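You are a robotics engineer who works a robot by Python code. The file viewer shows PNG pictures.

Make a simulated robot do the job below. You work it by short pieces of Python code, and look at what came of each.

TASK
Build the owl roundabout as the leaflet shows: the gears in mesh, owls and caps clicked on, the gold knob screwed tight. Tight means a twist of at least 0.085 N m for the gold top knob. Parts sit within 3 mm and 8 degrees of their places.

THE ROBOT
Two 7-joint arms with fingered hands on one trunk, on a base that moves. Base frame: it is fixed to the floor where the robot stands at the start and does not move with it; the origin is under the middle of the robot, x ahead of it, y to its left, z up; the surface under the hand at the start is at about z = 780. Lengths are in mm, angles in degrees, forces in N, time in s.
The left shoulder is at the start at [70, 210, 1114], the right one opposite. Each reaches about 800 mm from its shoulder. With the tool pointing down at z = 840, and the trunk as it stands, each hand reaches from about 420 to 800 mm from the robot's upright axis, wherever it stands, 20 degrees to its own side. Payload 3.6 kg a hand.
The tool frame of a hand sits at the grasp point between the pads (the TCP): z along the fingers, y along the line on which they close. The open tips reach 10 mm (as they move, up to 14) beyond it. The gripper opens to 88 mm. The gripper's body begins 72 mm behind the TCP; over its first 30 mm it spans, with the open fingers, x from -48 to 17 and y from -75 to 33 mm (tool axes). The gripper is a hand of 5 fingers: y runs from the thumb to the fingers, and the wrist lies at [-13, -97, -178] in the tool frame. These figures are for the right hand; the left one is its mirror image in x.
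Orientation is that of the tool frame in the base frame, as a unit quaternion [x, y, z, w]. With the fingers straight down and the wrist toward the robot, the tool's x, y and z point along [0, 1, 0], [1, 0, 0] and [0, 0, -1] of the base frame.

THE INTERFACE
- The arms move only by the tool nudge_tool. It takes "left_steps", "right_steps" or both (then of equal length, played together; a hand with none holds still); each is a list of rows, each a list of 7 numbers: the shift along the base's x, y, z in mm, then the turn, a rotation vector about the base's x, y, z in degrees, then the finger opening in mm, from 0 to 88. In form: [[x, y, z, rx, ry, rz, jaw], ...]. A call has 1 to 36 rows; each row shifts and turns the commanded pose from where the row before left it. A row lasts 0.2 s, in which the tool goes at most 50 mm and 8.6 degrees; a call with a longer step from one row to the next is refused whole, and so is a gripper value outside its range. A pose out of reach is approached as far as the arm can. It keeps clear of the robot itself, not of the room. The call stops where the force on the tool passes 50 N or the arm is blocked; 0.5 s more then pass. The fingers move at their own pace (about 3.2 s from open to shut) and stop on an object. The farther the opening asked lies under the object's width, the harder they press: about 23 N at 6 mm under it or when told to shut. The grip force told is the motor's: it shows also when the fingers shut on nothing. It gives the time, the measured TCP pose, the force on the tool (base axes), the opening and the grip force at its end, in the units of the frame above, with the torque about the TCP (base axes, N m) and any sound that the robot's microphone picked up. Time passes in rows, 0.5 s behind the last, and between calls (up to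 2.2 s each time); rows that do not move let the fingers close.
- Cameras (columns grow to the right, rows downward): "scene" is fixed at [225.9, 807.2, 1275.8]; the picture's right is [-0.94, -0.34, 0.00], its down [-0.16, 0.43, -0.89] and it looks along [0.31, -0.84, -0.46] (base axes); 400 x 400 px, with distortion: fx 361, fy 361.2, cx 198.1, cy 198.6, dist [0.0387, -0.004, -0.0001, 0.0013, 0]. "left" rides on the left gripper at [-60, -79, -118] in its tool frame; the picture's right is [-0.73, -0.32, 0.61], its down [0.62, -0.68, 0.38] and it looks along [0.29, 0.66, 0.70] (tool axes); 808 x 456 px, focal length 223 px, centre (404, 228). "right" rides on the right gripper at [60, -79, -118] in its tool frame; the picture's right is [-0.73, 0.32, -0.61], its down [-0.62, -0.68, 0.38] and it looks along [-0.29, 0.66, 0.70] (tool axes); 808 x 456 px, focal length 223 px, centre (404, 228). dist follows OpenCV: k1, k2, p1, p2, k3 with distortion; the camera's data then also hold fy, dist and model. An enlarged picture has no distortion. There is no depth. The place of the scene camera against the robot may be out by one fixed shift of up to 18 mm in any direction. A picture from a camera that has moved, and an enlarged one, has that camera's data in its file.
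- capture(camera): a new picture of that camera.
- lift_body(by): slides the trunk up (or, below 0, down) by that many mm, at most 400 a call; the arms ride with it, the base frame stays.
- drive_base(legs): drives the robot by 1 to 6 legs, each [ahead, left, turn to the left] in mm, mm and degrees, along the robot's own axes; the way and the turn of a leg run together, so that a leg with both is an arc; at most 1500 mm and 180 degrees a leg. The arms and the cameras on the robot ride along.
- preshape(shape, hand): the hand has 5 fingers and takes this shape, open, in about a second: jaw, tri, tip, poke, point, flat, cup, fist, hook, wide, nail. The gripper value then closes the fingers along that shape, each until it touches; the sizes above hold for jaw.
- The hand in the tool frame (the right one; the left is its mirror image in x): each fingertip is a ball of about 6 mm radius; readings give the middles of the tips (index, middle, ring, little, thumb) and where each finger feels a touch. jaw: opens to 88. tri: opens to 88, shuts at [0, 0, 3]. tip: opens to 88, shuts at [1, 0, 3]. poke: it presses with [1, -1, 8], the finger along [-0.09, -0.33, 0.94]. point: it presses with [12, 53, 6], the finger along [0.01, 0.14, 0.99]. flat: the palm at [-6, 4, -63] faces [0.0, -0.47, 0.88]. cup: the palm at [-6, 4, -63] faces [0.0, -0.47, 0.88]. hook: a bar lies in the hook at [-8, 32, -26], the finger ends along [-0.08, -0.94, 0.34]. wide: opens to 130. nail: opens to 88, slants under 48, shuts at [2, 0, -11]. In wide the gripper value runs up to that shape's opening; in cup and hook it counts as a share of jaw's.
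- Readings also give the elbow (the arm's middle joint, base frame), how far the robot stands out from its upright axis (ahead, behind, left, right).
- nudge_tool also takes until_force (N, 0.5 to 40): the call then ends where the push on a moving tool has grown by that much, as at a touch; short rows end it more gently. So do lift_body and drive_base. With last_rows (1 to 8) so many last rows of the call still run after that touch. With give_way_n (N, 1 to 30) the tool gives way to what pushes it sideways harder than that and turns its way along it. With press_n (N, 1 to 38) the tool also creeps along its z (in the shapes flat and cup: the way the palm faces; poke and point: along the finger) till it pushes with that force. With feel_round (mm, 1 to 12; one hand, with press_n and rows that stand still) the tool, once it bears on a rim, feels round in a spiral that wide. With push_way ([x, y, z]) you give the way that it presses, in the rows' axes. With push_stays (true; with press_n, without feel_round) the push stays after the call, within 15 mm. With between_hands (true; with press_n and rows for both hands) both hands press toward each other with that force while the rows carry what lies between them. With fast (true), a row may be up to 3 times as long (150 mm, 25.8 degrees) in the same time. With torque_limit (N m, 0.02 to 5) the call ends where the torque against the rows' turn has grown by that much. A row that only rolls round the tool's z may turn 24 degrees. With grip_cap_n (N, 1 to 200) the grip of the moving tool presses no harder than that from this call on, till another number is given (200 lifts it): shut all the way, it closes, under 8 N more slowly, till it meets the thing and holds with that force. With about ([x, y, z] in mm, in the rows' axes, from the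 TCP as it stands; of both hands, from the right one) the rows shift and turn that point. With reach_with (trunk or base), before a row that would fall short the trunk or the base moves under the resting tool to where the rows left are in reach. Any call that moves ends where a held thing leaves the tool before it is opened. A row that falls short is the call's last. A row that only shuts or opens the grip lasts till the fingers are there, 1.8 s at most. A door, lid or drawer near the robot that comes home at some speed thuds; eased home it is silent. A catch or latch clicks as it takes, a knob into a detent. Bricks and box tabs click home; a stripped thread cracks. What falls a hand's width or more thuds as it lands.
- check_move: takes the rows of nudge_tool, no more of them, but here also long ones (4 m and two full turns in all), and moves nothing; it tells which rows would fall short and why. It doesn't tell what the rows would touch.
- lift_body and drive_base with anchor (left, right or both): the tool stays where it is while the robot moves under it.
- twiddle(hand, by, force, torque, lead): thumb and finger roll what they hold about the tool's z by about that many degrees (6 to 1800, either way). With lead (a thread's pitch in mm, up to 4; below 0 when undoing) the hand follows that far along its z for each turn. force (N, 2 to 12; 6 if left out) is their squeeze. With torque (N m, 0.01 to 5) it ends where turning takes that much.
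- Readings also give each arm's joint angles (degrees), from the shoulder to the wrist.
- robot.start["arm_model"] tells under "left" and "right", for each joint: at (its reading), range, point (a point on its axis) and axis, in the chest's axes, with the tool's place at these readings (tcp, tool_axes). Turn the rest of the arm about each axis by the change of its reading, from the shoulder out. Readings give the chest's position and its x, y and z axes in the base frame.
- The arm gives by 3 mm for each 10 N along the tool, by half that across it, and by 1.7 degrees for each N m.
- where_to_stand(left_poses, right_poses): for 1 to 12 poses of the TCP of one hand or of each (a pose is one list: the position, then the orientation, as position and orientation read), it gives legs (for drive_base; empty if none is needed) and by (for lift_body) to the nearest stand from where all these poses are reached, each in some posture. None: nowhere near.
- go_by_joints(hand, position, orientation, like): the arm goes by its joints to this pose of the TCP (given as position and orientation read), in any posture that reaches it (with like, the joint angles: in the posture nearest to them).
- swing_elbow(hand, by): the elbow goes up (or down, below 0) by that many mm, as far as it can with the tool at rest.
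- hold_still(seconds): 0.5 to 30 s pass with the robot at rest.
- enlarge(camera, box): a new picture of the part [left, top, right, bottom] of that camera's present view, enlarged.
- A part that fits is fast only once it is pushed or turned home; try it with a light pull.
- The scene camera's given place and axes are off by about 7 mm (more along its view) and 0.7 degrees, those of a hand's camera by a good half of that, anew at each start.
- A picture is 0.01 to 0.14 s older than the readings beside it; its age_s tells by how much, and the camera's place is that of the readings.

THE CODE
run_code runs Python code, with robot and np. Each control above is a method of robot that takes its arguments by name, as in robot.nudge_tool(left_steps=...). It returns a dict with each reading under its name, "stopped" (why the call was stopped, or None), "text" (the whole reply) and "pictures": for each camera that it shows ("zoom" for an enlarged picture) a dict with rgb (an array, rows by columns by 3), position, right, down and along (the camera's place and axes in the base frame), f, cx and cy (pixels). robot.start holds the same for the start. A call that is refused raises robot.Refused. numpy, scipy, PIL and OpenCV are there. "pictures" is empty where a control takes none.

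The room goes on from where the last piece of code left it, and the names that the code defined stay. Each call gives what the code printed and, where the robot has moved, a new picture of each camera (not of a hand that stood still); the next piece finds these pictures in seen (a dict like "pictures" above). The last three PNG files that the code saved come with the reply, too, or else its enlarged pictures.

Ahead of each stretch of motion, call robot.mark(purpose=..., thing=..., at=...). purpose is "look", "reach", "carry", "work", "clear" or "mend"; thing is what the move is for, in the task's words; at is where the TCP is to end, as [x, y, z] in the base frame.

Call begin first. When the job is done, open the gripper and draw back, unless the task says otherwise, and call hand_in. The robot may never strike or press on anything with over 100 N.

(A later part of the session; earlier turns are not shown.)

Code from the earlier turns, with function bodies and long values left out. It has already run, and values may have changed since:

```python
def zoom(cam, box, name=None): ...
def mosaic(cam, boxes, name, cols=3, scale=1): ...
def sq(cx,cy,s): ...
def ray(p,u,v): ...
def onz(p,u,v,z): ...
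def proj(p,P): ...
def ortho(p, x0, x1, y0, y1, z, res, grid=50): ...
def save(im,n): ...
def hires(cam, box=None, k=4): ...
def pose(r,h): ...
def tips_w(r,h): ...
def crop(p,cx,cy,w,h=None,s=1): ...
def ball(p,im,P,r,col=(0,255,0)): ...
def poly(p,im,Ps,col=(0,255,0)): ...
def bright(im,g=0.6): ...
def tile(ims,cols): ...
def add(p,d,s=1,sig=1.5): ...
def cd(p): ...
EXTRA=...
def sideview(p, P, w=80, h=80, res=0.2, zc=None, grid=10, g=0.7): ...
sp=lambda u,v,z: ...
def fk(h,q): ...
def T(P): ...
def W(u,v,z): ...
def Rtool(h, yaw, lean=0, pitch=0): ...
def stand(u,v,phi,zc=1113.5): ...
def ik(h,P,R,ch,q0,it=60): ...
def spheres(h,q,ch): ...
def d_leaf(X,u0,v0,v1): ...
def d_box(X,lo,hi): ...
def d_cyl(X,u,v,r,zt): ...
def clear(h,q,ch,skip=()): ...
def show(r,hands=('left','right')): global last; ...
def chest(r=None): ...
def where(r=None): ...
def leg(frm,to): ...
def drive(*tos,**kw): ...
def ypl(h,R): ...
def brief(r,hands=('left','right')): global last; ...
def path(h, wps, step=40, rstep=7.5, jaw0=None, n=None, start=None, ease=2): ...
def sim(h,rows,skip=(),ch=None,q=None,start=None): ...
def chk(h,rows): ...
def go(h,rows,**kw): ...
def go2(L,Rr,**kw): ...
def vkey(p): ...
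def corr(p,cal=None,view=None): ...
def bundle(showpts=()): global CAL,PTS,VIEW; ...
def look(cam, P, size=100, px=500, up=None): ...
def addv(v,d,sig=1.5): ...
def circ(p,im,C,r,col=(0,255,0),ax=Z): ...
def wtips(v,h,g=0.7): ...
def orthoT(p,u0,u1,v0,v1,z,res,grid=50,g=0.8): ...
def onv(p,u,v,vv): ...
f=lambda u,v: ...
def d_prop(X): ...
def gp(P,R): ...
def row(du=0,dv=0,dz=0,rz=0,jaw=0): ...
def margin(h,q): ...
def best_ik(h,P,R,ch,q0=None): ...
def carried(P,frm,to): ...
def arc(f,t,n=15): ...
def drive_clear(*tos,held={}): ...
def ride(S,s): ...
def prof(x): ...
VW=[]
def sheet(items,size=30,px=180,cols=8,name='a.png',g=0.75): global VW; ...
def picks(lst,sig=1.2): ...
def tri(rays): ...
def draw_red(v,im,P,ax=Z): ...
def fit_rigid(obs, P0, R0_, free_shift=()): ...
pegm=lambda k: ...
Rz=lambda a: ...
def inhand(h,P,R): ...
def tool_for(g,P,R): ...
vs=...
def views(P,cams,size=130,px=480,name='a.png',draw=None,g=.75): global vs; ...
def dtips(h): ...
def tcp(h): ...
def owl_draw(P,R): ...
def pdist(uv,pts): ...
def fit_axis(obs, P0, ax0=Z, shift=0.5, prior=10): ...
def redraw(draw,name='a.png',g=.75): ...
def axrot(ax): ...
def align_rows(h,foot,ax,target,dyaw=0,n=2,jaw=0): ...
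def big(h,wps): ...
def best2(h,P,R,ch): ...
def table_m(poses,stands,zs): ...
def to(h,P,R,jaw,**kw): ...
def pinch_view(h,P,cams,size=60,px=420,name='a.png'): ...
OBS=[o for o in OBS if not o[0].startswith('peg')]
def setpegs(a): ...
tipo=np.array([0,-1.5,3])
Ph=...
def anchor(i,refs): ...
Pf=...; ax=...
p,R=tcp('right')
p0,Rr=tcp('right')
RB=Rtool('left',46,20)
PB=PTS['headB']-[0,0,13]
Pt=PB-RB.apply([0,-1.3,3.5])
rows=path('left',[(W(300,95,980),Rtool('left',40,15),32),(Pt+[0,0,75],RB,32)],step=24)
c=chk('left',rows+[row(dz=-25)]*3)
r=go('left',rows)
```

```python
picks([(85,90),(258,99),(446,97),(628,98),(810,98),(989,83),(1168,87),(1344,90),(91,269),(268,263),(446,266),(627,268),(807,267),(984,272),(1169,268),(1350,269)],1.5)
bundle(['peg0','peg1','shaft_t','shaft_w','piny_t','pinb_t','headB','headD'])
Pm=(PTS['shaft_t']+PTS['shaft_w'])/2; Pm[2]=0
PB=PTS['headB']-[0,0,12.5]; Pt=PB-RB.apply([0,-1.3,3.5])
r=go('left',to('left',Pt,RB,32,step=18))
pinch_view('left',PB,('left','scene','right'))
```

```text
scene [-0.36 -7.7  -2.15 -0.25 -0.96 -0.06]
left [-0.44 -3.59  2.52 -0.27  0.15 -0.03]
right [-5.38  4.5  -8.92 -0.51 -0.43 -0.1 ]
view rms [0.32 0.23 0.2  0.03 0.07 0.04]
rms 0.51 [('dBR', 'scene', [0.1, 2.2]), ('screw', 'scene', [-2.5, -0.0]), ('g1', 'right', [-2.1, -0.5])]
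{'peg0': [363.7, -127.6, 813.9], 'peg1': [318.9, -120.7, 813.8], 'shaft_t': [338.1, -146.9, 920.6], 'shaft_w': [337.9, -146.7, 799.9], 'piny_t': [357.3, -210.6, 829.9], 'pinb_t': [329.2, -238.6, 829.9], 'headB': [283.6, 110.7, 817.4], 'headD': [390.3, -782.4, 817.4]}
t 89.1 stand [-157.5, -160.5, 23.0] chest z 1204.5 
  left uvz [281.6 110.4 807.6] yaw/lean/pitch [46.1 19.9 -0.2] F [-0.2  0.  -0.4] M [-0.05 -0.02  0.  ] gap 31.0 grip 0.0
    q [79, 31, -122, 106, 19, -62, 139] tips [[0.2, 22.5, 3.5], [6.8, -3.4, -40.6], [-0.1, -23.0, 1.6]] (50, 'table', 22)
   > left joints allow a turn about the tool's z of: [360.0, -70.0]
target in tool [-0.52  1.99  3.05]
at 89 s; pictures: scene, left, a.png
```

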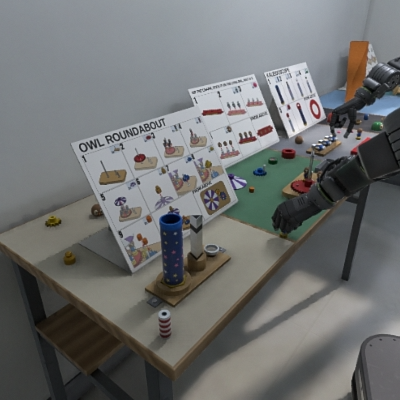

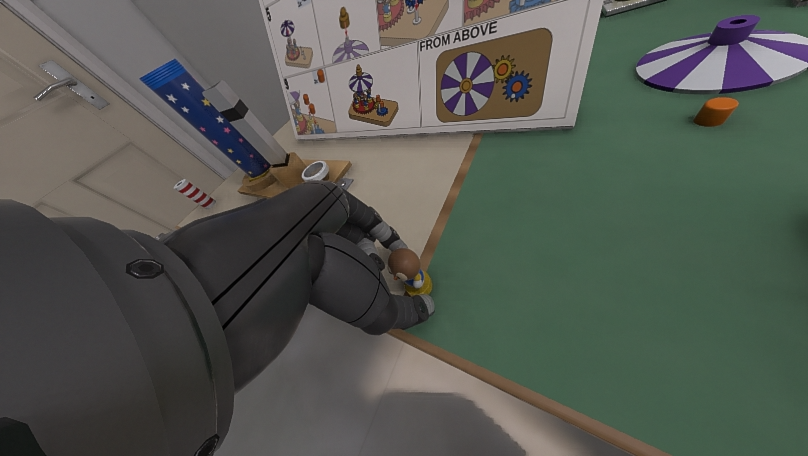

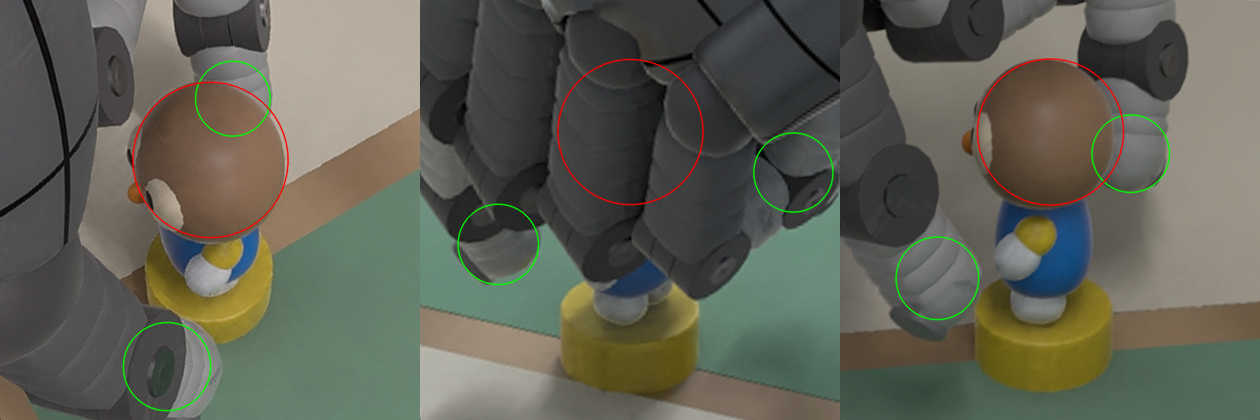

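```python
r=go('left',[row(1.8,1.8,0.3,jaw=32),row(jaw=32),row(),row()],grip_cap_n=5)
print(r['left_touch'])
tp=r['left_fingertips']; assert 18<tp[0][1]-tp[4][1]<27
tipo=(np.array(tp[0])+tp[4])/2
Rp=Rtool('left',-43,20); Pt=PTS['peg0']+[0,0,36]-Rp.apply(tipo); p0,Rr=tcp('left')
robot.mark(purpose='carry',thing='owl',at=(Pt-[0,0,17]).tolist())
rows=path('left',[(p0+W(6,-8,50),Rtool('left',40,20),0),(Pt+W(5,30,32),Rtool('left',-40,20),0),(Pt,Rp,0)],step=28,rstep=7,start=(p0,Rr))
sim('left',rows); c=chk('left',rows+[row(dz=-17)])
if 'every row' in c['text']:
    r=go('left',rows); p,R=tcp('left'); Ph=p+R.apply(tipo)+[0,0,11.5]
    views(Ph-[0,0,20],('right','scene','left'),size=90,px=480,draw=lambda v,im:(owl_draw(Ph,Rz(0))(v,im),[circ(v,im,PTS['peg%d'%k],2.3,(0,255,255)) for k in range(2)]))
```

```text
t 91.5 stand [-157.4, -160.6, 23.0] chest z 1204.5 
  left uvz [283.9 113.2 808.9] yaw/lean/pitch [46.1 19.9 -0.4] F [-0.1 -0.4  1.2] M [0.01 0.04 0.  ] gap 7.8 grip 5.3
    q [79, 31, -122, 105, 20, -61, 139] tips [[-1.1, 8.2, 4.4], [7.2, -3.1, -45.4], [0.2, -13.5, 3.9]] (50, 'table', 22)
   > left_mean force: [0.01, 0.13, 0.16]
   > left_touch: [[0.4, 6.0, 2.5], -, -, -, [-1.6, -10.1, 2.0]]
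   > right_mean force: [-0.08, 0.24, 0.0]
   > left joints allow a turn about the tool's z of: [360.0, -80.0]
[[0.4, 6.0, 2.5], None, None, None, [-1.6, -10.1, 2.0]]
sim 18 rows; min clear (36, 'shaft', 22) row 17 max err 0 q end [93.0, -16.0, -147.0, 56.0, 17.0, 27.0, 121.0]
check: every row is in reach
left fingertips at the last pose, as now bent (base frame): [[312.0, -244.0, 834.0], [328.0, -222.0, 878.0], [339.0, -212.0, 878.0], [347.0, -206.0, 879.0], [302.0, -223.0, 834.0]]
t 95.6 stand [-157.5, -160.5, 23.0] chest z 1204.2 
  left uvz [ 366.8 -130.2  854.5] yaw/lean/pitch [-43.1  20.3   0.2] F [0.  0.3 0. ] M [ 0.01  0.03 -0.03] gap 9.8 grip 4.8
    q [91, -12, -140, 56, 3, 27, 129] tips [[-1.1, 8.2, 4.4], [7.4, -2.0, -48.2], [0.1, -13.9, 2.1]] (36, 'shaft', 22)
   > left_touch: [[0.3, 7.0, 2.0], -, -, -, [-2.1, -8.5, 2.7]]
   > left joints allow a turn about the tool's z of: [20.0, -10.0]
at 96 s; pictures: scene, left, a.png
```

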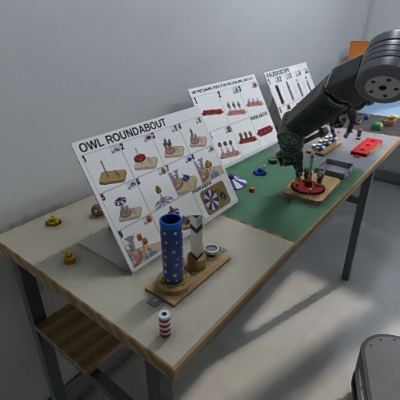

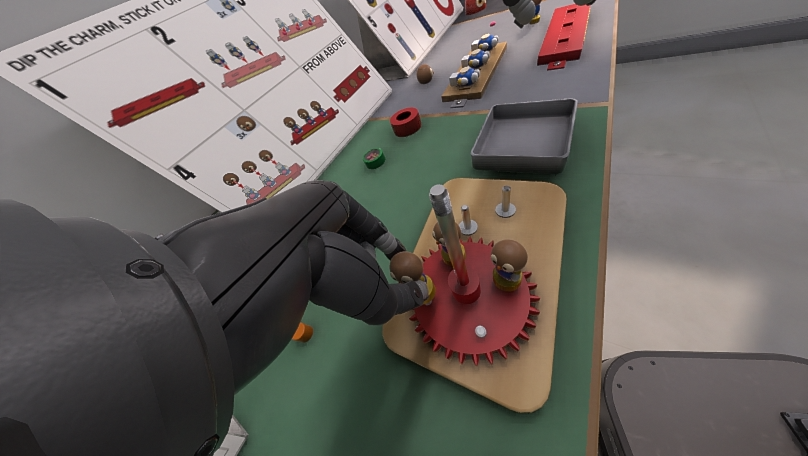

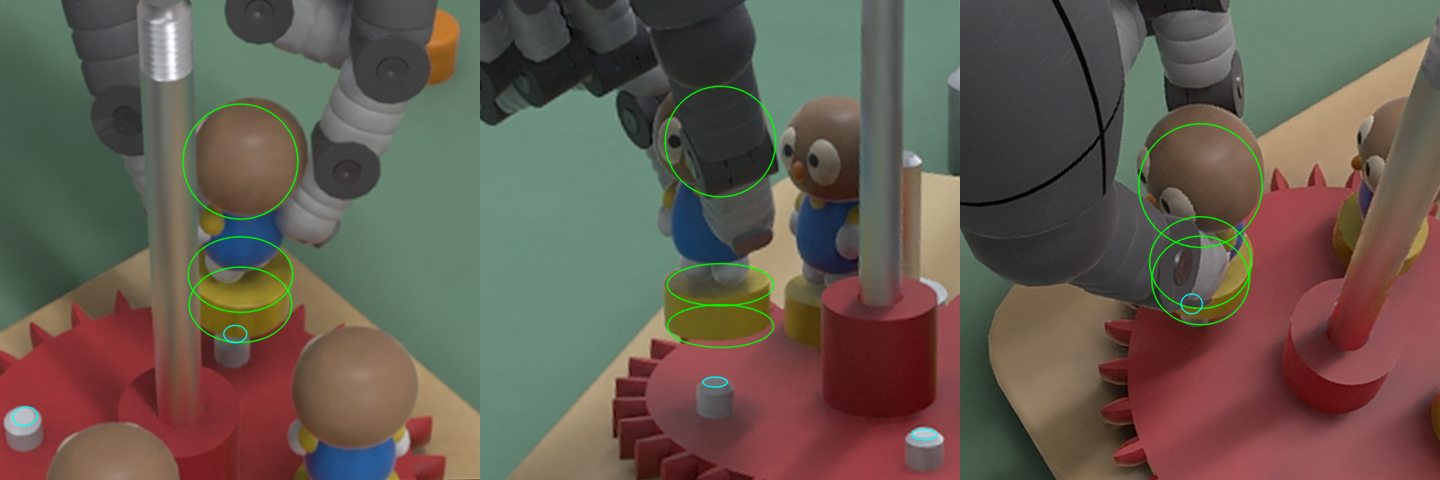

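```python
anchor(0,[(PTS['peg0'],(232,333)),(PTS['peg1'],(23,414))]); anchor(1,[(PTS['peg0'],(235,383))])
Pf,ax=fit_axis([(0,'pt',0,0,[(250,155)]),(0,'circ',-29.5,10,[(297,272),(245,309)]),(0,'circ',-37.5,10,[(245,338),(296,303)]),(1,'ball',0,10.4,[(174,135)]),(1,'circ',-29.5,10,[(185,280),(291,280),(238,301)]),(1,'circ',-37.5,10,[(186,320),(238,341),(290,320)]),
(2,'pt',0,0,[(243,167)]),(2,'circ',-29.5,10,[(293,251)]),(2,'circ',-37.5,10,[(245,317)])],Ph)
print('foot',T(Pf-37.5*ax),'peg',T(PTS['peg0']))
robot.mark(purpose='work',thing='owl',at=(Pt-[0,0,17]).tolist())
rows=align_rows('left',Pf-37.5*ax,ax,PTS['peg0']+[0,0,2],0,3)+[row(dz=-1.5)]*8
r=go('left',rows,until_force=3.5)
p,R=tcp('left'); print('foot z',(p+R.apply(tipo))[2]-25)
views(PTS['peg0']+[0,0,15],('scene','right'),size=90,px=400,draw=owl_draw(PTS['peg0']+[0,0,31],Rz(0)))
```

```text
view 0 shift px [-2.2 -1.2]
view 1 shift px [0.36 1.36]
fit rms 0.46 shifts [-0.15 -0.07 -0.2   0.22  0.26 -0.19] P [ 365.57 -131.12  863.16] tilt uv [ 2.24 -0.62]
foot [ 364.1  -130.71  825.69] peg [ 363.68 -127.61  813.87]
t 98.4 stand [-157.4, -160.6, 23.0] chest z 1204.2 STOPPED: stopped in row 11 (left hand): the force on the tool changed by as much as was asked; the commanded pose now lies on the row's line, as far along as the tool got
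  left uvz [ 366.5 -125.7  836.5] yaw/lean/pitch [-42.9  19.1  -1.8] F [-2.4 -0.5  0.4] M [-0.04 -0.02 -0.02] gap 10.3 grip 4.9
    q [84, -7, -129, 56, -20, 25, 138] tips [[-1.1, 8.2, 4.4], [7.4, -2.0, -48.2], [-0.9, -14.6, 2.0]] (37, 'shaft', 22)
   > left_touch: [[0.8, 5.8, 3.1], -, -, -, [-1.7, -9.9, 0.8]]
   > left joints allow a turn about the tool's z of: [30.0, -20.0]
   > heard: snap
   > stopped in row 11 (left hand): the force on the tool changed by as much as was asked; the commanded pose now lies on the row's line, as far along as the tool got
foot z 806.7419383391571
at 98 s; pictures: scene, left, a.png
```

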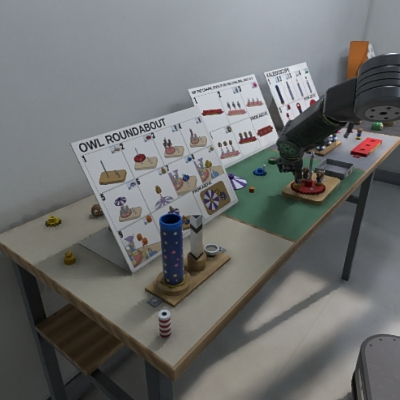

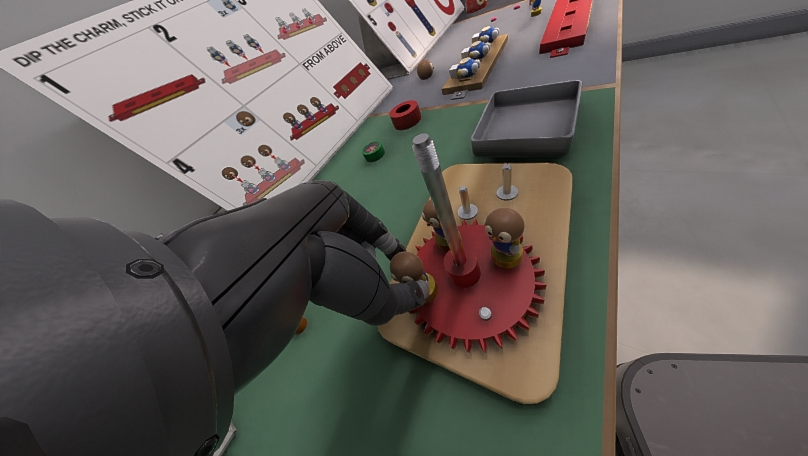

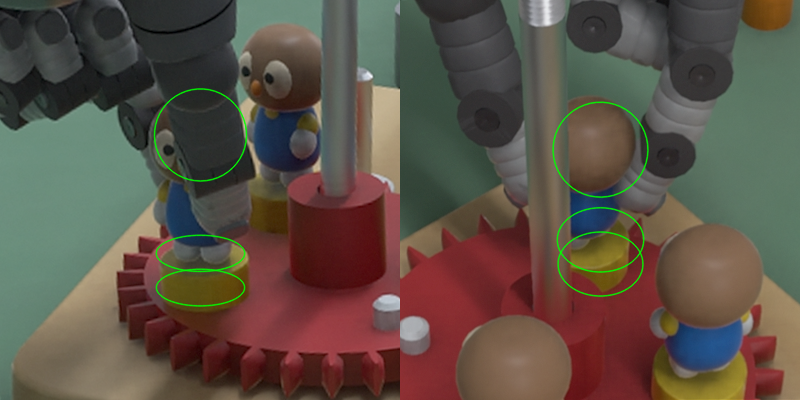

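```python
p0,Rr=tcp('left')
robot.mark(purpose='clear',thing='owl',at=W(370,-50,940).tolist())
rows=[row(-1.5,0,0,jaw=20)]+path('left',[(p0+W(16,18,4),Rr,20),(W(385,-85,885),Rtool('left',-40,20),30),(W(360,-50,950),Rtool('left',-35,20),32)],step=25,start=(p0+W(-1.5,0,0),Rr),jaw0=20)
c=chk('left',rows); assert 'every row' in c['text']
r=go('left',rows)
views(PTS['headD']+W(10,-30,-15),('left','scene'),size=150,px=400,name='b.png')
views(Pm+[0,0,830],('scene','right','left'),size=120,px=400)
table_m([('left',(390,-782,808),-73,20)],[(-62,-557,-15),(-100,-600,-15),(-100,-560,-5),(-60,-500,-25)],[1204])
table_m([('left',(316,-123,850),42,20),('left',(316,-123,850),30,20),('left',(316,-123,940),30,20)],[(-130,-300,35),(-130,-350,35),(-90,-380,45),(-160,-300,25)],[1204])
```

```text
check: every row is in reach
left fingertips at the last pose, as now bent (base frame): [[330.0, -166.0, 946.0], [343.0, -142.0, 992.0], [354.0, -131.0, 993.0], [362.0, -124.0, 994.0], [316.0, -148.0, 948.0]]
t 101.0 stand [-157.4, -160.6, 23.0] chest z 1203.5 
  left uvz [359.2 -49.7 950.1] yaw/lean/pitch [-34.8  19.9  -0.2] F [-0.  -0.3 -0.7] M [0.02 0.02 0.02] gap 30.7 grip 0.1
    q [100, 10, -124, 78, -39, 26, 164] tips [[-0.1, 22.5, 4.0], [6.8, -3.8, -41.1], [0.4, -23.1, 2.3]] (117, 'shaft', 22)
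   > left joints allow a turn about the tool's z of: [50.0, -20.0]
1204 (-62, -557, -15) [34]
1204 (-100, -600, -15) [39]
1204 (-100, -560, -5) [10]
1204 (-60, -500, -25) [39]
1204 (-130, -300, 35) [20, 26, 27]
1204 (-130, -350, 35) [23, 31, 29]
1204 (-90, -380, 45) [25, 33, 33]
1204 (-160, -300, 25) [19, 25, 25]
at 101 s; pictures: scene, left, b.png, a.png
```

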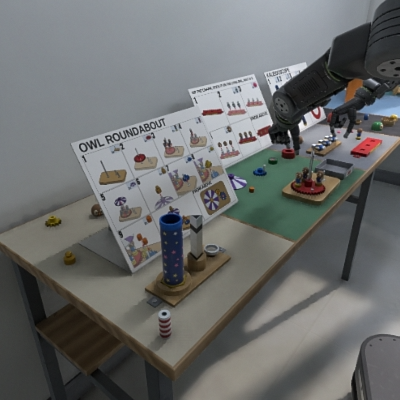

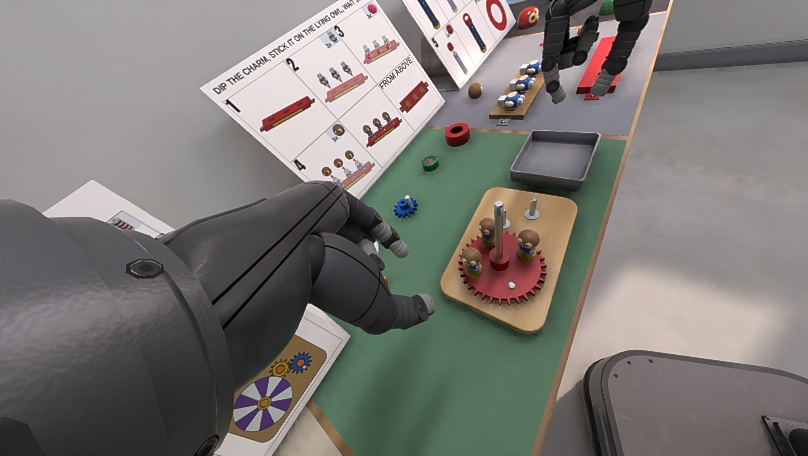

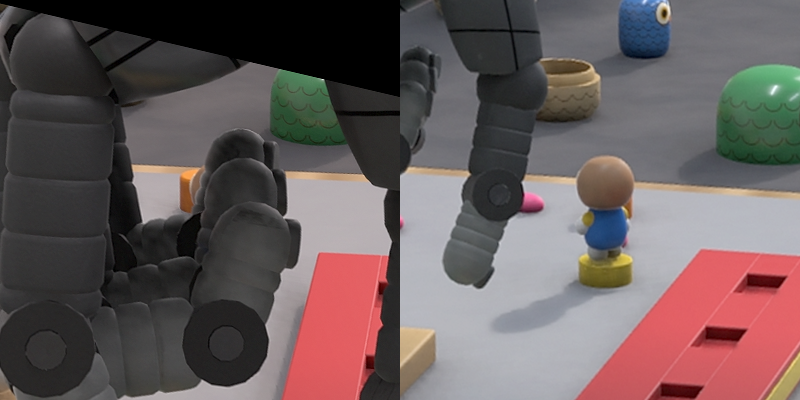

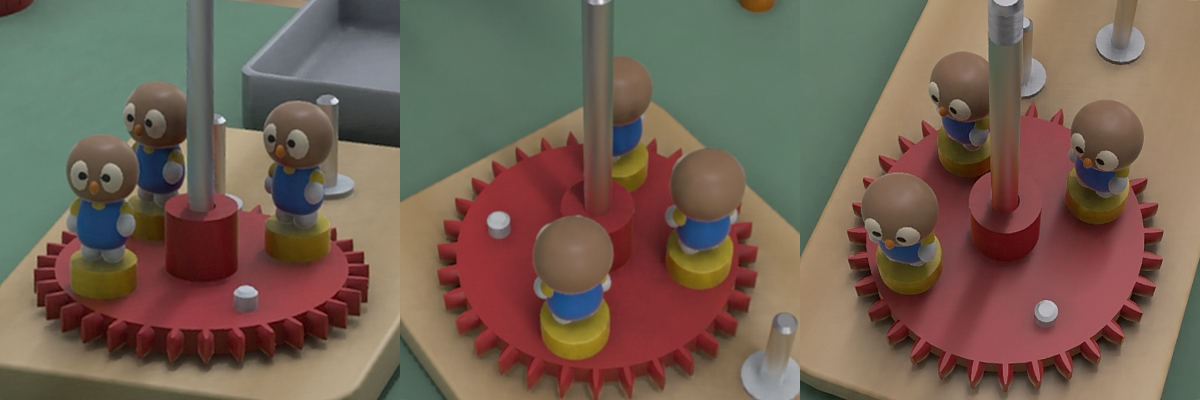

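```python
RD=Rtool('left',-73,20); PD=PTS['headD']-[0,0,12.5]; Pt=PD-RD.apply([0,-2,3.5])
robot.mark(purpose='reach',thing='owl',at=Pt.tolist())
m=drive_clear((-85,-550,-15))
if m>=15:
    r=drive((-85,-550,-15))
    rows=to('left',Pt+[0,0,50],RD,32,step=25); sim('left',rows); c=chk('left',rows)
    views(PTS['headD']+W(5,-20,-15),('left','scene','right'),size=150,px=400,draw=owl_draw(PTS['headD'],Rz(0)))
```

```text
drive clear left (37, 'shaft', 'tips') tcp ends [ 388. -775.  952.]
drive clear right (146, 'table', 'tips') tcp ends [ 202. -947.  937.]
legs [[45.9, -400.8, -38.0]]
t 104.2 stand [-85.2, -554.3, -15.3] chest z 1203.6 
  left uvz [ 391.8 -788.5  950.3] yaw/lean/pitch [-73.   19.9   0. ] F [-0.2  0.5  0.3] M [ 0.   -0.01  0.  ] gap 30.7 grip 0.0
    q [100, 10, -123, 78, -39, 26, 164] tips [[-0.1, 22.5, 4.0], [6.8, -3.8, -41.1], [0.4, -23.1, 2.3]] (193, 'table', 22)
  right uvz [ 203.4 -959.4  933.2] yaw/lean/pitch [-18.2  20.1   0.2] F [-0.1  0.3 -0.6] M [-0.03  0.03  0.02] gap 20.0 grip 0.0
    q [90, 100, -114, 133, 56, -34, 56] tips [[0.4, 16.7, 2.9], [-7.3, -2.7, -40.0], [0.2, -17.0, 3.1]] (178, 'table', 22)
sim 6 rows; min clear (99, 'table', 22) row 5 max err 0 q end [87.0, 8.0, -123.0, 69.0, -40.0, 24.0, 157.0]
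check: every row is in reach
left fingertips at the last pose, as now bent (base frame): [[129.0, -886.0, 855.0], [151.0, -861.0, 894.0], [166.0, -859.0, 895.0], [178.0, -858.0, 897.0], [130.0, -841.0, 857.0]]
at 104 s; pictures: scene, right, left, a.png
```

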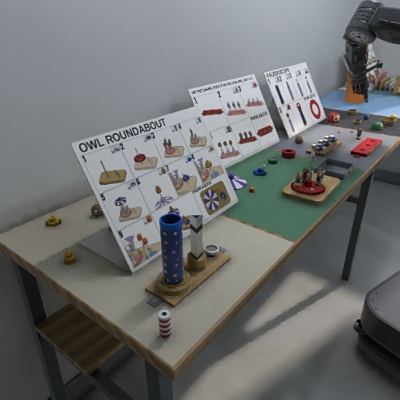

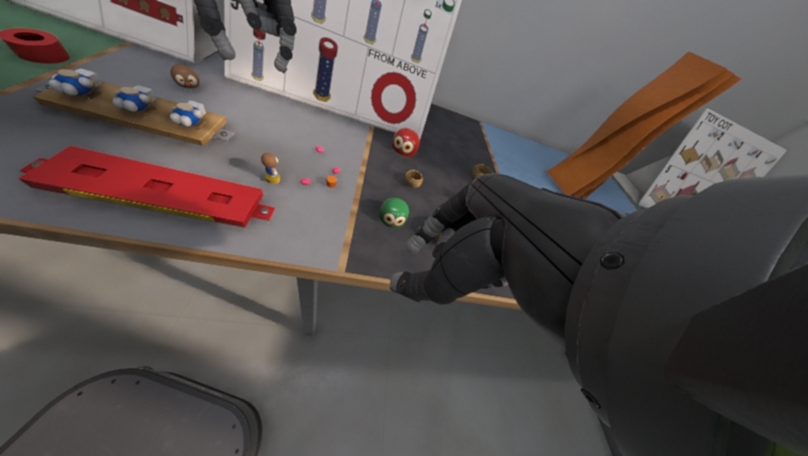

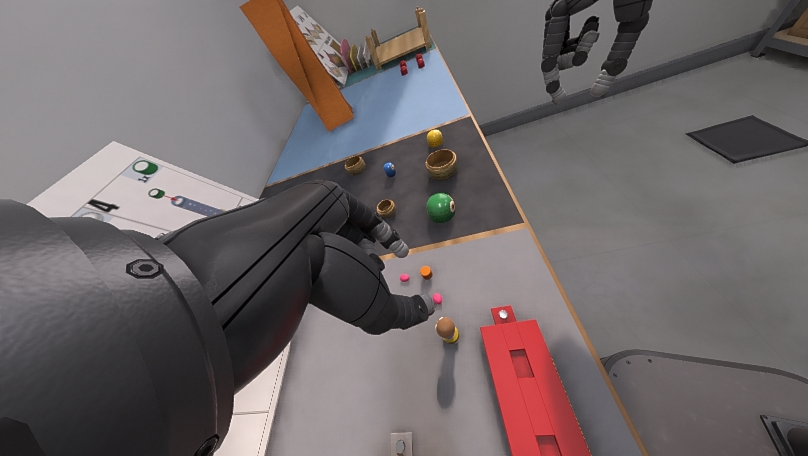

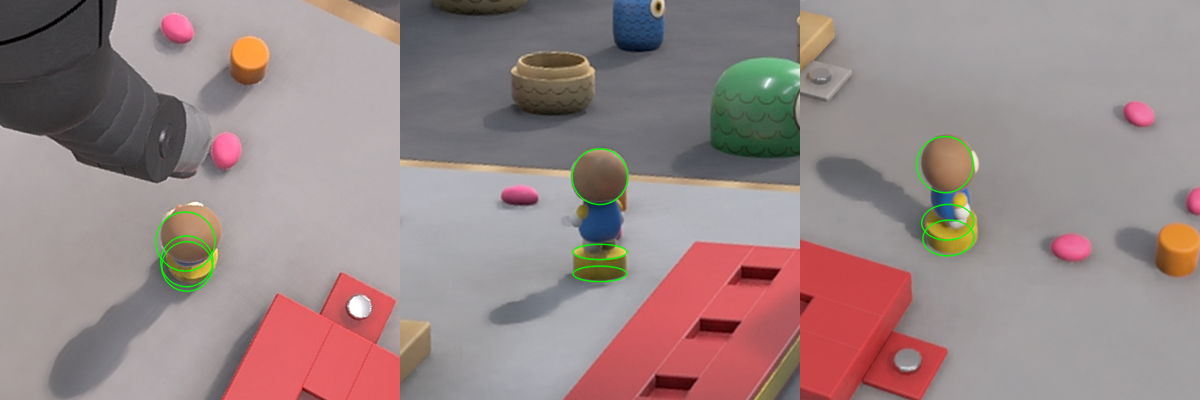

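```python
addv(vs[0],dict(headD=(190.5,235),cap2=(250,53)),1); addv(vs[2],dict(headD=(148,165),cap2=(377,237)),1)
EXTRA.append(lambda P:np.array([(P['cap2'][2]-P['cap1'][2])/0.3]))
bundle(['headD','cap2','cap1'])
PD=PTS['headD']-[0,0,12.5]; Pt=PD-RD.apply([0,-2,3.5])
r=go('left',to('left',Pt,RD,32,step=22,ease=3))
pinch_view('left',PD,('left','scene','right'))
```

```text
scene [-0.12 -7.54 -1.57 -0.22 -0.95 -0.05]
left [-0.62 -3.3   2.33 -0.29  0.16 -0.05]
right [-5.39  4.52 -9.27 -0.52 -0.42 -0.1 ]
view rms [0.31 0.25 0.18 0.04 0.07 0.04]
rms 0.52 [('oTR', 'scene', [-2.0, -0.2]), ('dBR', 'scene', [0.1, 2.3]), ('screw', 'scene', [-2.4, 0.0]), ('g1', 'right', [-2.1, -0.5])]
{'headD': [390.0, -784.3, 817.3], 'cap2': [409.8, -868.6, 793.8], 'cap1': [478.7, -56.8, 793.6]}
t 106.4 stand [-85.2, -554.3, -15.3] chest z 1203.7 
  left uvz [ 392.7 -784.7  809.3] yaw/lean/pitch [-73.1  20.   -0.1] F [ 0.1 -0.6  0. ] M [-0.01  0.01 -0.01] gap 30.8 grip 0.0
    q [79, 6, -122, 62, -40, 24, 150] tips [[-0.1, 22.5, 4.0], [6.8, -3.8, -41.1], [0.4, -23.1, 2.3]] (52, 'table', 22)
   > left joints allow a turn about the tool's z of: [30.0, -20.0]
target in tool [-0.52 -0.25  4.45]
at 106 s; pictures: scene, left, a.png
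```

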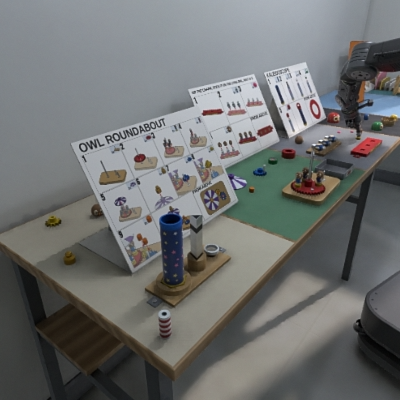

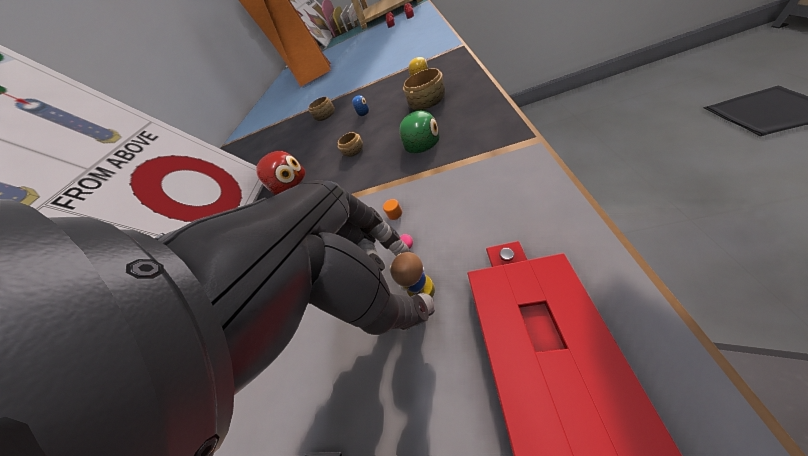

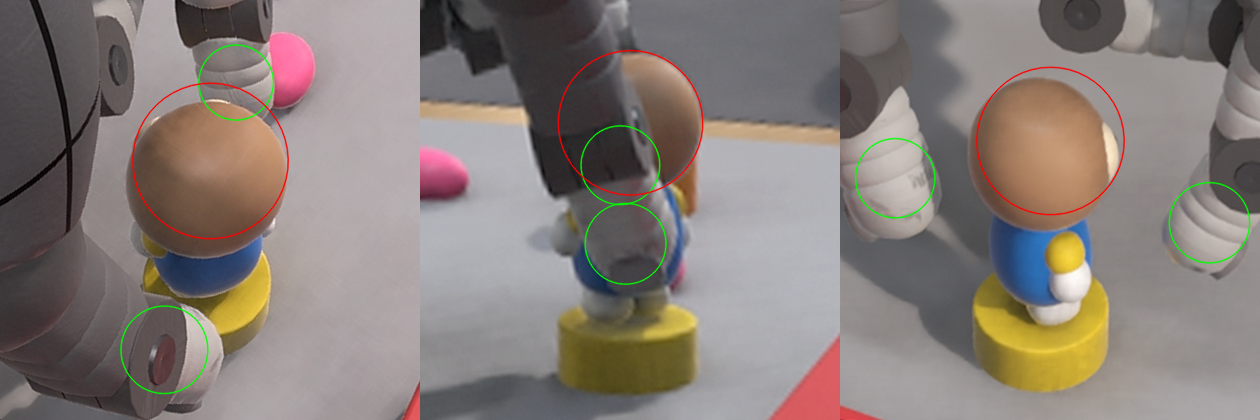

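```python
r=go('left',[row(0,-0.5,-0.5,jaw=30),row(),row()],grip_cap_n=5)
tp=r['left_fingertips']; assert 18<tp[0][1]-tp[4][1]<27
robot.mark(purpose='carry',thing='owl',at=W(316,-123,836).tolist())
p0,Rr=tcp('left')
rows=path('left',[(p0+W(-3,3,45),Rtool('left',-68,20),0),(W(358,-745,975),Rtool('left',-6,20),0)],step=25,rstep=7,start=(p0,Rr))
sim('left',rows); c=chk('left',rows); assert 'every row' in c['text']
r=go('left',rows); assert not r['stopped']
m=drive_clear((-120,-340,35),held={'left':(11,30)})
if m>=15:
    r=drive((-120,-340,35))
    p,R=tcp('left'); tipo=(np.array(r['left_fingertips'][0])+r['left_fingertips'][4])/2; Ph=p+R.apply(tipo)+[0,0,12.5]
    views(Ph-[0,0,20],('scene','left'),size=90,px=300,draw=owl_draw(Ph,Rz(0)),name='b.png')
    setpegs(43); OBS=[o for o in OBS if not o[0].startswith('peg')]
    sheet([('scene','peg1'),('right','peg1'),('left','peg1'),('right','shaft_t'),('scene','shaft_t')])
```

```text
t 108.4 stand [-85.2, -554.3, -15.3] chest z 1203.7 
  left uvz [ 393.  -784.4  808.4] yaw/lean/pitch [-73.   19.9  -0.1] F [-0.6  1.1 -0.1] M [ 0.02 -0.06  0.01] gap 10.5 grip 4.2
    q [79, 6, -122, 61, -40, 24, 150] tips [[-1.1, 7.9, 2.8], [6.4, -2.6, -46.1], [-0.1, -14.8, 2.7]] (50, 'table', 22)
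   > left_mean force: [-0.25, 0.03, 0.17]
   > left_touch: [[-1.1, 4.6, 3.8], -, -, -, [0.0, -10.0, 0.9]]
   > right_mean force: [-0.33, -0.04, -0.07]
   > left joints allow a turn about the tool's z of: [30.0, -20.0]
sim 14 rows; min clear (57, 'table', 22) row 0 max err 0 q end [133.0, -13.0, -145.0, 114.0, 49.0, -33.0, 169.0]
check: every row is in reach
left fingertips at the last pose, as now bent (base frame): [[115.0, -823.0, 972.0], [115.0, -797.0, 1015.0], [118.0, -783.0, 1016.0], [122.0, -772.0, 1017.0], [95.0, -813.0, 973.0]]
t 111.8 stand [-85.2, -554.3, -15.3] chest z 1201.9 
  left uvz [ 356.3 -745.3  974.1] yaw/lean/pitch [-6.1 20.   0.2] F [ 0.5 -0.5 -1.7] M [-0.    0.04  0.01] gap 9.3 grip 5.4
    q [123, 0, -135, 114, 52, -47, 152] tips [[-1.6, 7.4, 4.2], [7.1, -1.8, -48.0], [-0.2, -13.8, 2.1]] (214, 'table', 22)
   > left_touch: [[-0.3, 4.7, 3.3], -, -, -, [-0.2, -9.7, 0.4]]
   > left joints allow a turn about the tool's z of: [280.0, -120.0]
drive clear left (25, 'shaft', 'held') tcp ends [ 302. -121.  975.]
drive clear right (145, 'table', 'tips') tcp ends [ 369. -375.  936.]
legs [[2.5, 224.2, 50.3]]
t 114.9 stand [-117.3, -337.6, 35.6] chest z 1203.2 
  left uvz [ 303.5 -112.9  973.2] yaw/lean/pitch [44.7 20.   0.1] F [-0.2 -0.9 -0.2] M [ 0.04 -0.03 -0.03] gap 9.2 grip 4.8
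    q [123, 0, -135, 114, 52, -46, 152] tips [[-1.5, 10.1, 4.2], [7.1, -1.8, -48.0], [-0.2, -13.8, 2.1]] (102, 'shaft', 22)
  right uvz [ 372.2 -366.5  934.4] yaw/lean/pitch [32.7 20.   0.1] F [-0.  -0.2 -0.9] M [-0.01 -0.01  0.01] gap 20.0 grip 0.1
    q [90, 100, -113, 134, 56, -34, 56] tips [[0.4, 16.7, 2.9], [-7.3, -2.7, -40.0], [0.2, -17.0, 3.1]] (177, 'table', 22)
   > left_touch: [[-1.4, 5.1, 2.4], -, -, -, [0.0, -9.4, 1.0]]
at 115 s; pictures: scene, right, left, b.png, a.png
```

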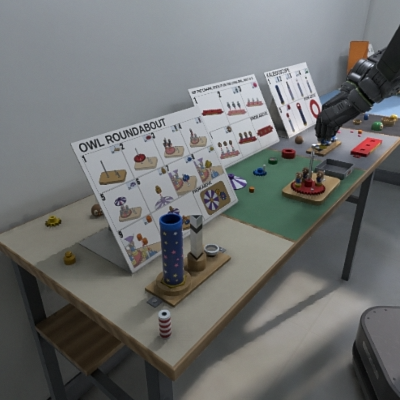

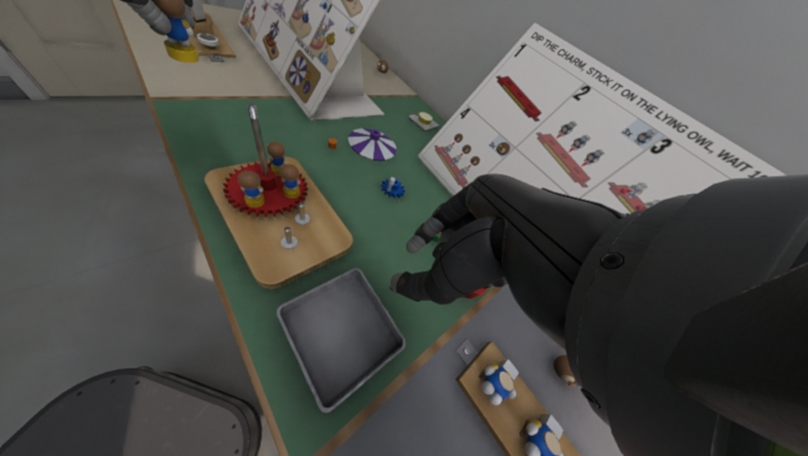

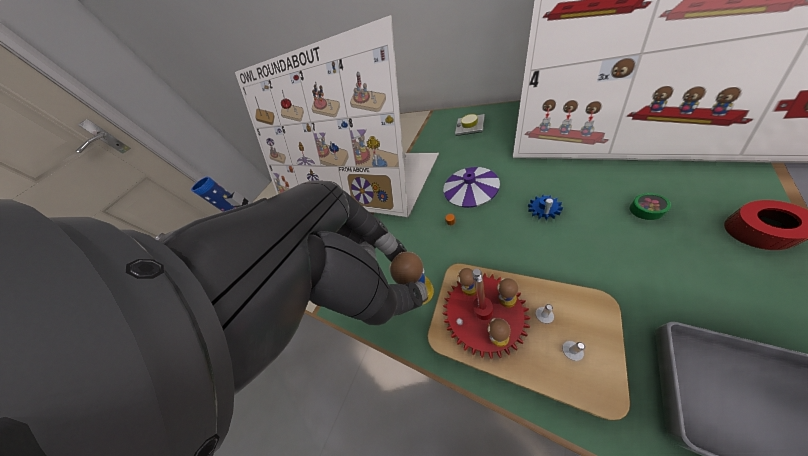

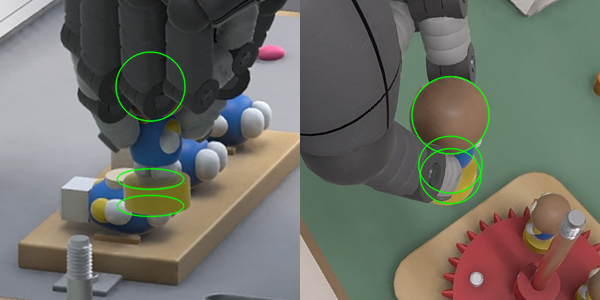

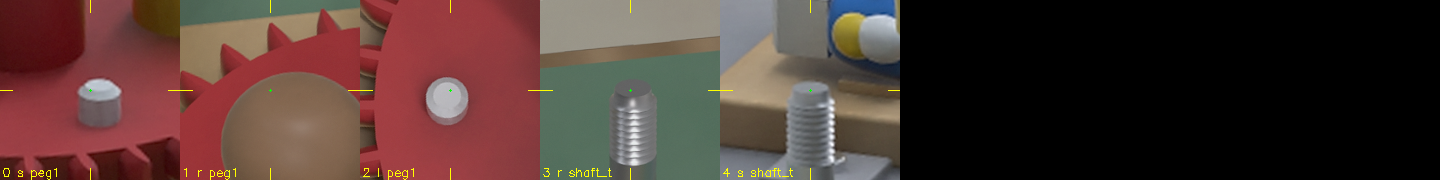

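```python
PTS['peg1'],e=tri([ray(VW[0],99,86),ray(VW[2],87,96)]); print(T(PTS['peg1']),e, np.degrees(np.arctan2(*T(PTS['peg1']-Pm)[[1,0]])),np.linalg.norm((PTS['peg1']-Pm)[:2]))
PTS['peg1'][2]=813.8
Rp=Rtool('left',44,20); Pt=PTS['peg1']+[0,0,36]-Rp.apply(tipo)+W(1,0.5,0)
rows=path('left',[(Pt+W(-5,5,35),Rp,0),(Pt,Rp,0)],step=24,start=tcp('left'))
sim('left',rows); c=chk('left',rows+[row(dz=-17)]); assert 'every row' in c['text']
r=go('left',rows); p,R=tcp('left'); Ph=p+R.apply(tipo)+[0,0,12.5]
views(Ph-[0,0,20],('right','scene','left'),size=90,px=480,draw=lambda v,im:(owl_draw(Ph,Rz(0))(v,im),circ(v,im,PTS['peg1'],2.3,(0,255,255)),circ(v,im,Pm+[0,0,829.3],11,(0,255,255))))
```

```text
[ 314.85 -123.89  814.43] [0.08861757462737298, 0.08861757462748172] 135.3258518350657 32.55986053692653
sim 7 rows; min clear (34, 'shaft', 22) row 6 max err 0 q end [102.0, -6.0, -141.0, 101.0, 36.0, -49.0, 159.0]
check: every row is in reach
left fingertips at the last pose, as now bent (base frame): [[272.0, -212.0, 832.0], [251.0, -194.0, 878.0], [242.0, -182.0, 878.0], [237.0, -172.0, 879.0], [250.0, -220.0, 834.0]]
t 116.9 stand [-117.3, -337.6, 35.6] chest z 1201.9 
  left uvz [ 317.  -120.5  854. ] yaw/lean/pitch [44.  20.1 -0.2] F [0.7 0.5 0.2] M [0.03 0.03 0.01] gap 9.2 grip 4.8
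    q [90, 6, -126, 102, 33, -60, 141] tips [[-1.5, 10.1, 4.2], [7.1, -1.8, -48.0], [-0.2, -13.8, 2.1]] (35, 'shaft', 22)
   > left_touch: [[-1.1, 5.2, 3.5], -, -, -, [0.5, -10.3, 0.9]]
   > left joints allow a turn about the tool's z of: [280.0, -120.0]
at 117 s; pictures: scene, left, a.png
```

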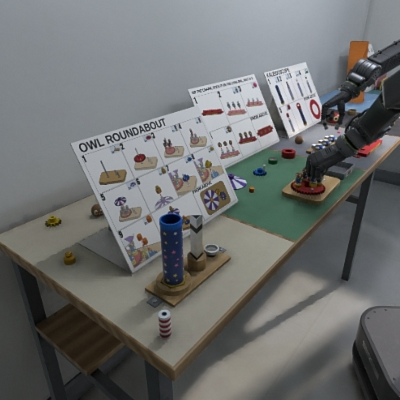

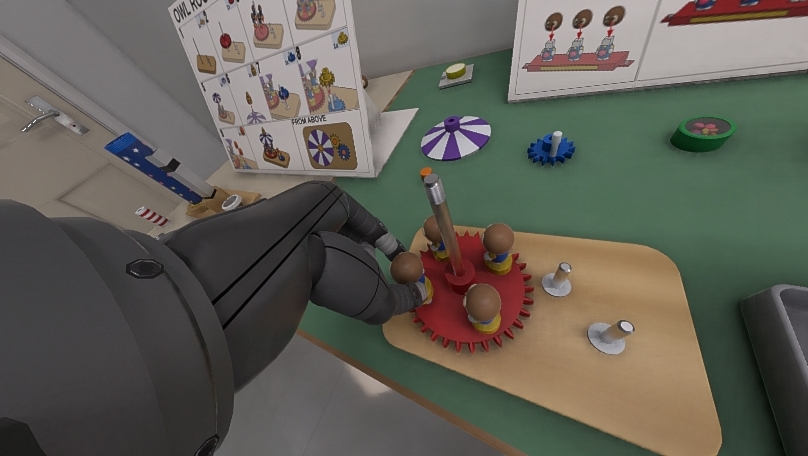

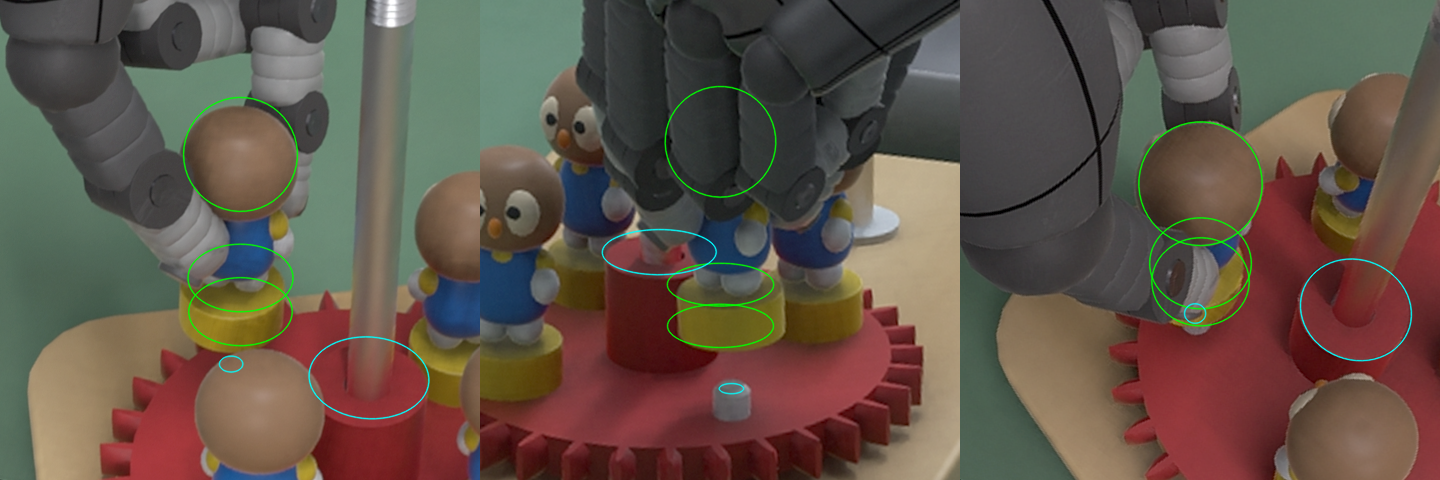

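```python
Pf,ax=fit_axis([(0,'pt',0,0,[(241,163)]),(0,'circ',-29.5,10,[(180,284),(285,284),(232,319)]),(0,'circ',-37.5,10,[(232,352),(181,317)]),(1,'circ',-29.5,10,[(198,290),(305,290),(251,311)]),(1,'circ',-37.5,10,[(251,352),(198,330),(304,330)]),
(2,'pt',0,0,[(238,183)]),(2,'circ',-29.5,10,[(287,268)]),(2,'circ',-37.5,10,[(240,326)])],Ph)
print('foot',T(Pf-37.5*ax),'peg',T(PTS['peg1']))
robot.mark(purpose='work',thing='owl',at=(Pt-[0,0,17]).tolist())
rows=align_rows('left',Pf-37.5*ax,ax,PTS['peg1']+[0,0,2],0,3)+[row(dz=-1.5)]*8
r=go('left',rows,until_force=3.5)
p,R=tcp('left'); print('foot z',(p+R.apply(tipo))[2]-25)
views(PTS['peg1']+[0,0,15],('scene','right'),size=90,px=400,draw=owl_draw(PTS['peg1']+[0,0,31],Rz(0)))
```

```text
fit rms 0.63 shifts [ 0.19  0.54  0.53 -0.1  -0.03 -0.69] P [ 316.58 -123.28  863.44] tilt uv [ 2.31 -0.17]
foot [ 315.07 -123.17  825.97] peg [ 314.85 -123.89  813.8 ]
t 119.6 stand [-117.2, -337.6, 35.6] chest z 1201.8 STOPPED: stopped in row 11 (left hand): the force on the tool changed by as much as was asked; the commanded pose now lies on the row's line, as far along as the tool got
  left uvz [ 314.8 -122.4  835.4] yaw/lean/pitch [44.1 21.6 -1.3] F [0.4 0.1 1.2] M [0.01 0.01 0.01] gap 9.8 grip 4.9
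    q [78, 11, -117, 100, 23, -64, 134] tips [[-1.5, 10.1, 4.2], [7.1, -1.8, -48.0], [-0.2, -13.8, 2.1]] (35, 'shaft', 22)
   > left_touch: [[-1.1, 5.2, 3.6], -, -, -, [0.4, -10.0, 1.5]]
   > left joints allow a turn about the tool's z of: [360.0, -80.0]
   > heard: snap
   > stopped in row 11 (left hand): the force on the tool changed by as much as was asked; the commanded pose now lies on the row's line, as far along as the tool got
foot z 807.323972635814
at 120 s; pictures: scene, left, a.png
```

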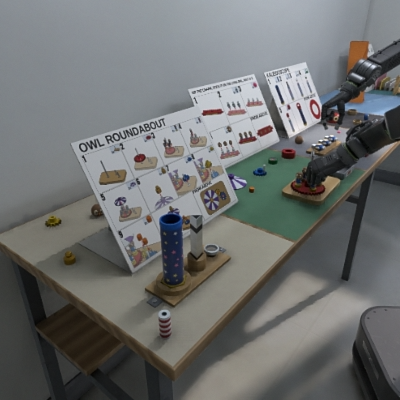

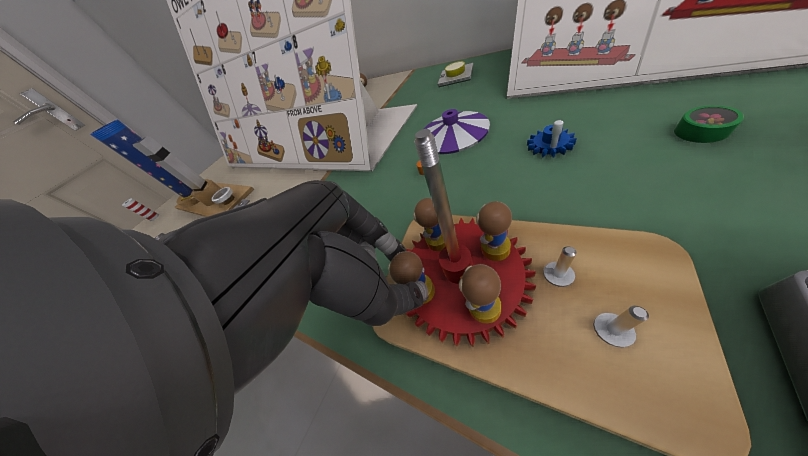

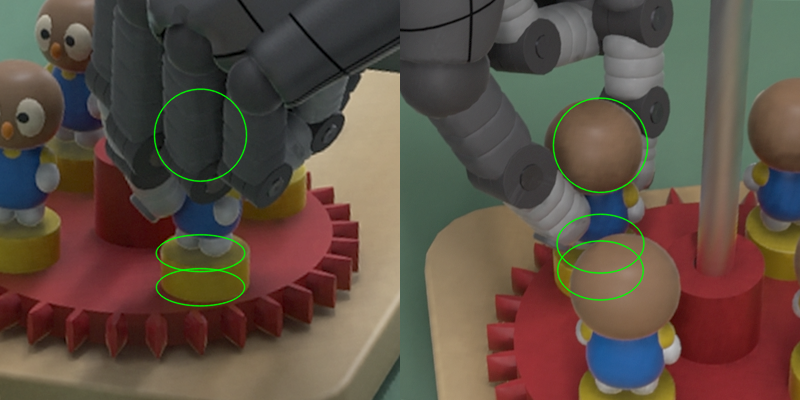

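```python
def rel(x,y,z,s=None):
    s=s or where(); a=np.radians(s[2]); return W(s[0]+x*np.cos(a)-y*np.sin(a),s[1]+x*np.sin(a)+y*np.cos(a),z)
p0,Rr=tcp('left'); hd=where()[2]
robot.mark(purpose='clear',thing='owl',at=W(275,-75,900).tolist())
rows=[row(jaw=20)]+path('left',[(p0+W(-17,17,4),Rr,20),(W(275,-75,900),Rtool('left',40,16),30)],step=25,start=(p0,Rr),jaw0=20)
c=chk('left',rows); assert 'every row' in c['text']
r=go('left',rows)
views(Pm+[0,0,830],('scene','right','left'),size=120,px=400)
L=path('left',[(rel(560,240,1000),Rtool('left',hd-20,0),36)],step=24)
Rw=path('right',[(W(330,-310,995),Rtool('right',36,18),32),(rel(447,54,1000),Rtool('right',hd+18,15),32)],step=30)
sim('left',L); sim('right',Rw); print(len(L),len(Rw))
```

```text
check: every row is in reach
left fingertips at the last pose, as now bent (base frame): [[248.0, -156.0, 896.0], [229.0, -139.0, 944.0], [221.0, -127.0, 944.0], [217.0, -116.0, 947.0], [226.0, -163.0, 897.0]]
t 122.4 stand [-117.2, -337.6, 35.6] chest z 1201.5 
  left uvz [273.5 -75.2 899.3] yaw/lean/pitch [40.  16.1 -0. ] F [1.  0.4 0.9] M [-0.02 -0.02  0.05] gap 29.2 grip 0.1
    q [92, 22, -118, 115, 35, -64, 125] tips [[-0.3, 20.9, 3.7], [7.1, -3.2, -40.1], [0.4, -21.3, 1.6]] (95, 'shaft', 22)
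   > left joints allow a turn about the tool's z of: [360.0, -120.0]
sim 13 rows; min clear (103, 'shaft', 22) row 0 max err 0 q end [124.0, 50.0, -141.0, 105.0, 81.0, -30.0, 39.0]
sim 15 rows; min clear (109, 'shaft', 22) row 9 max err 4 q end [92.0, 27.0, -99.0, 119.0, 52.0, -62.0, 90.0]
13 15
at 122 s; pictures: scene, left, a.png
```

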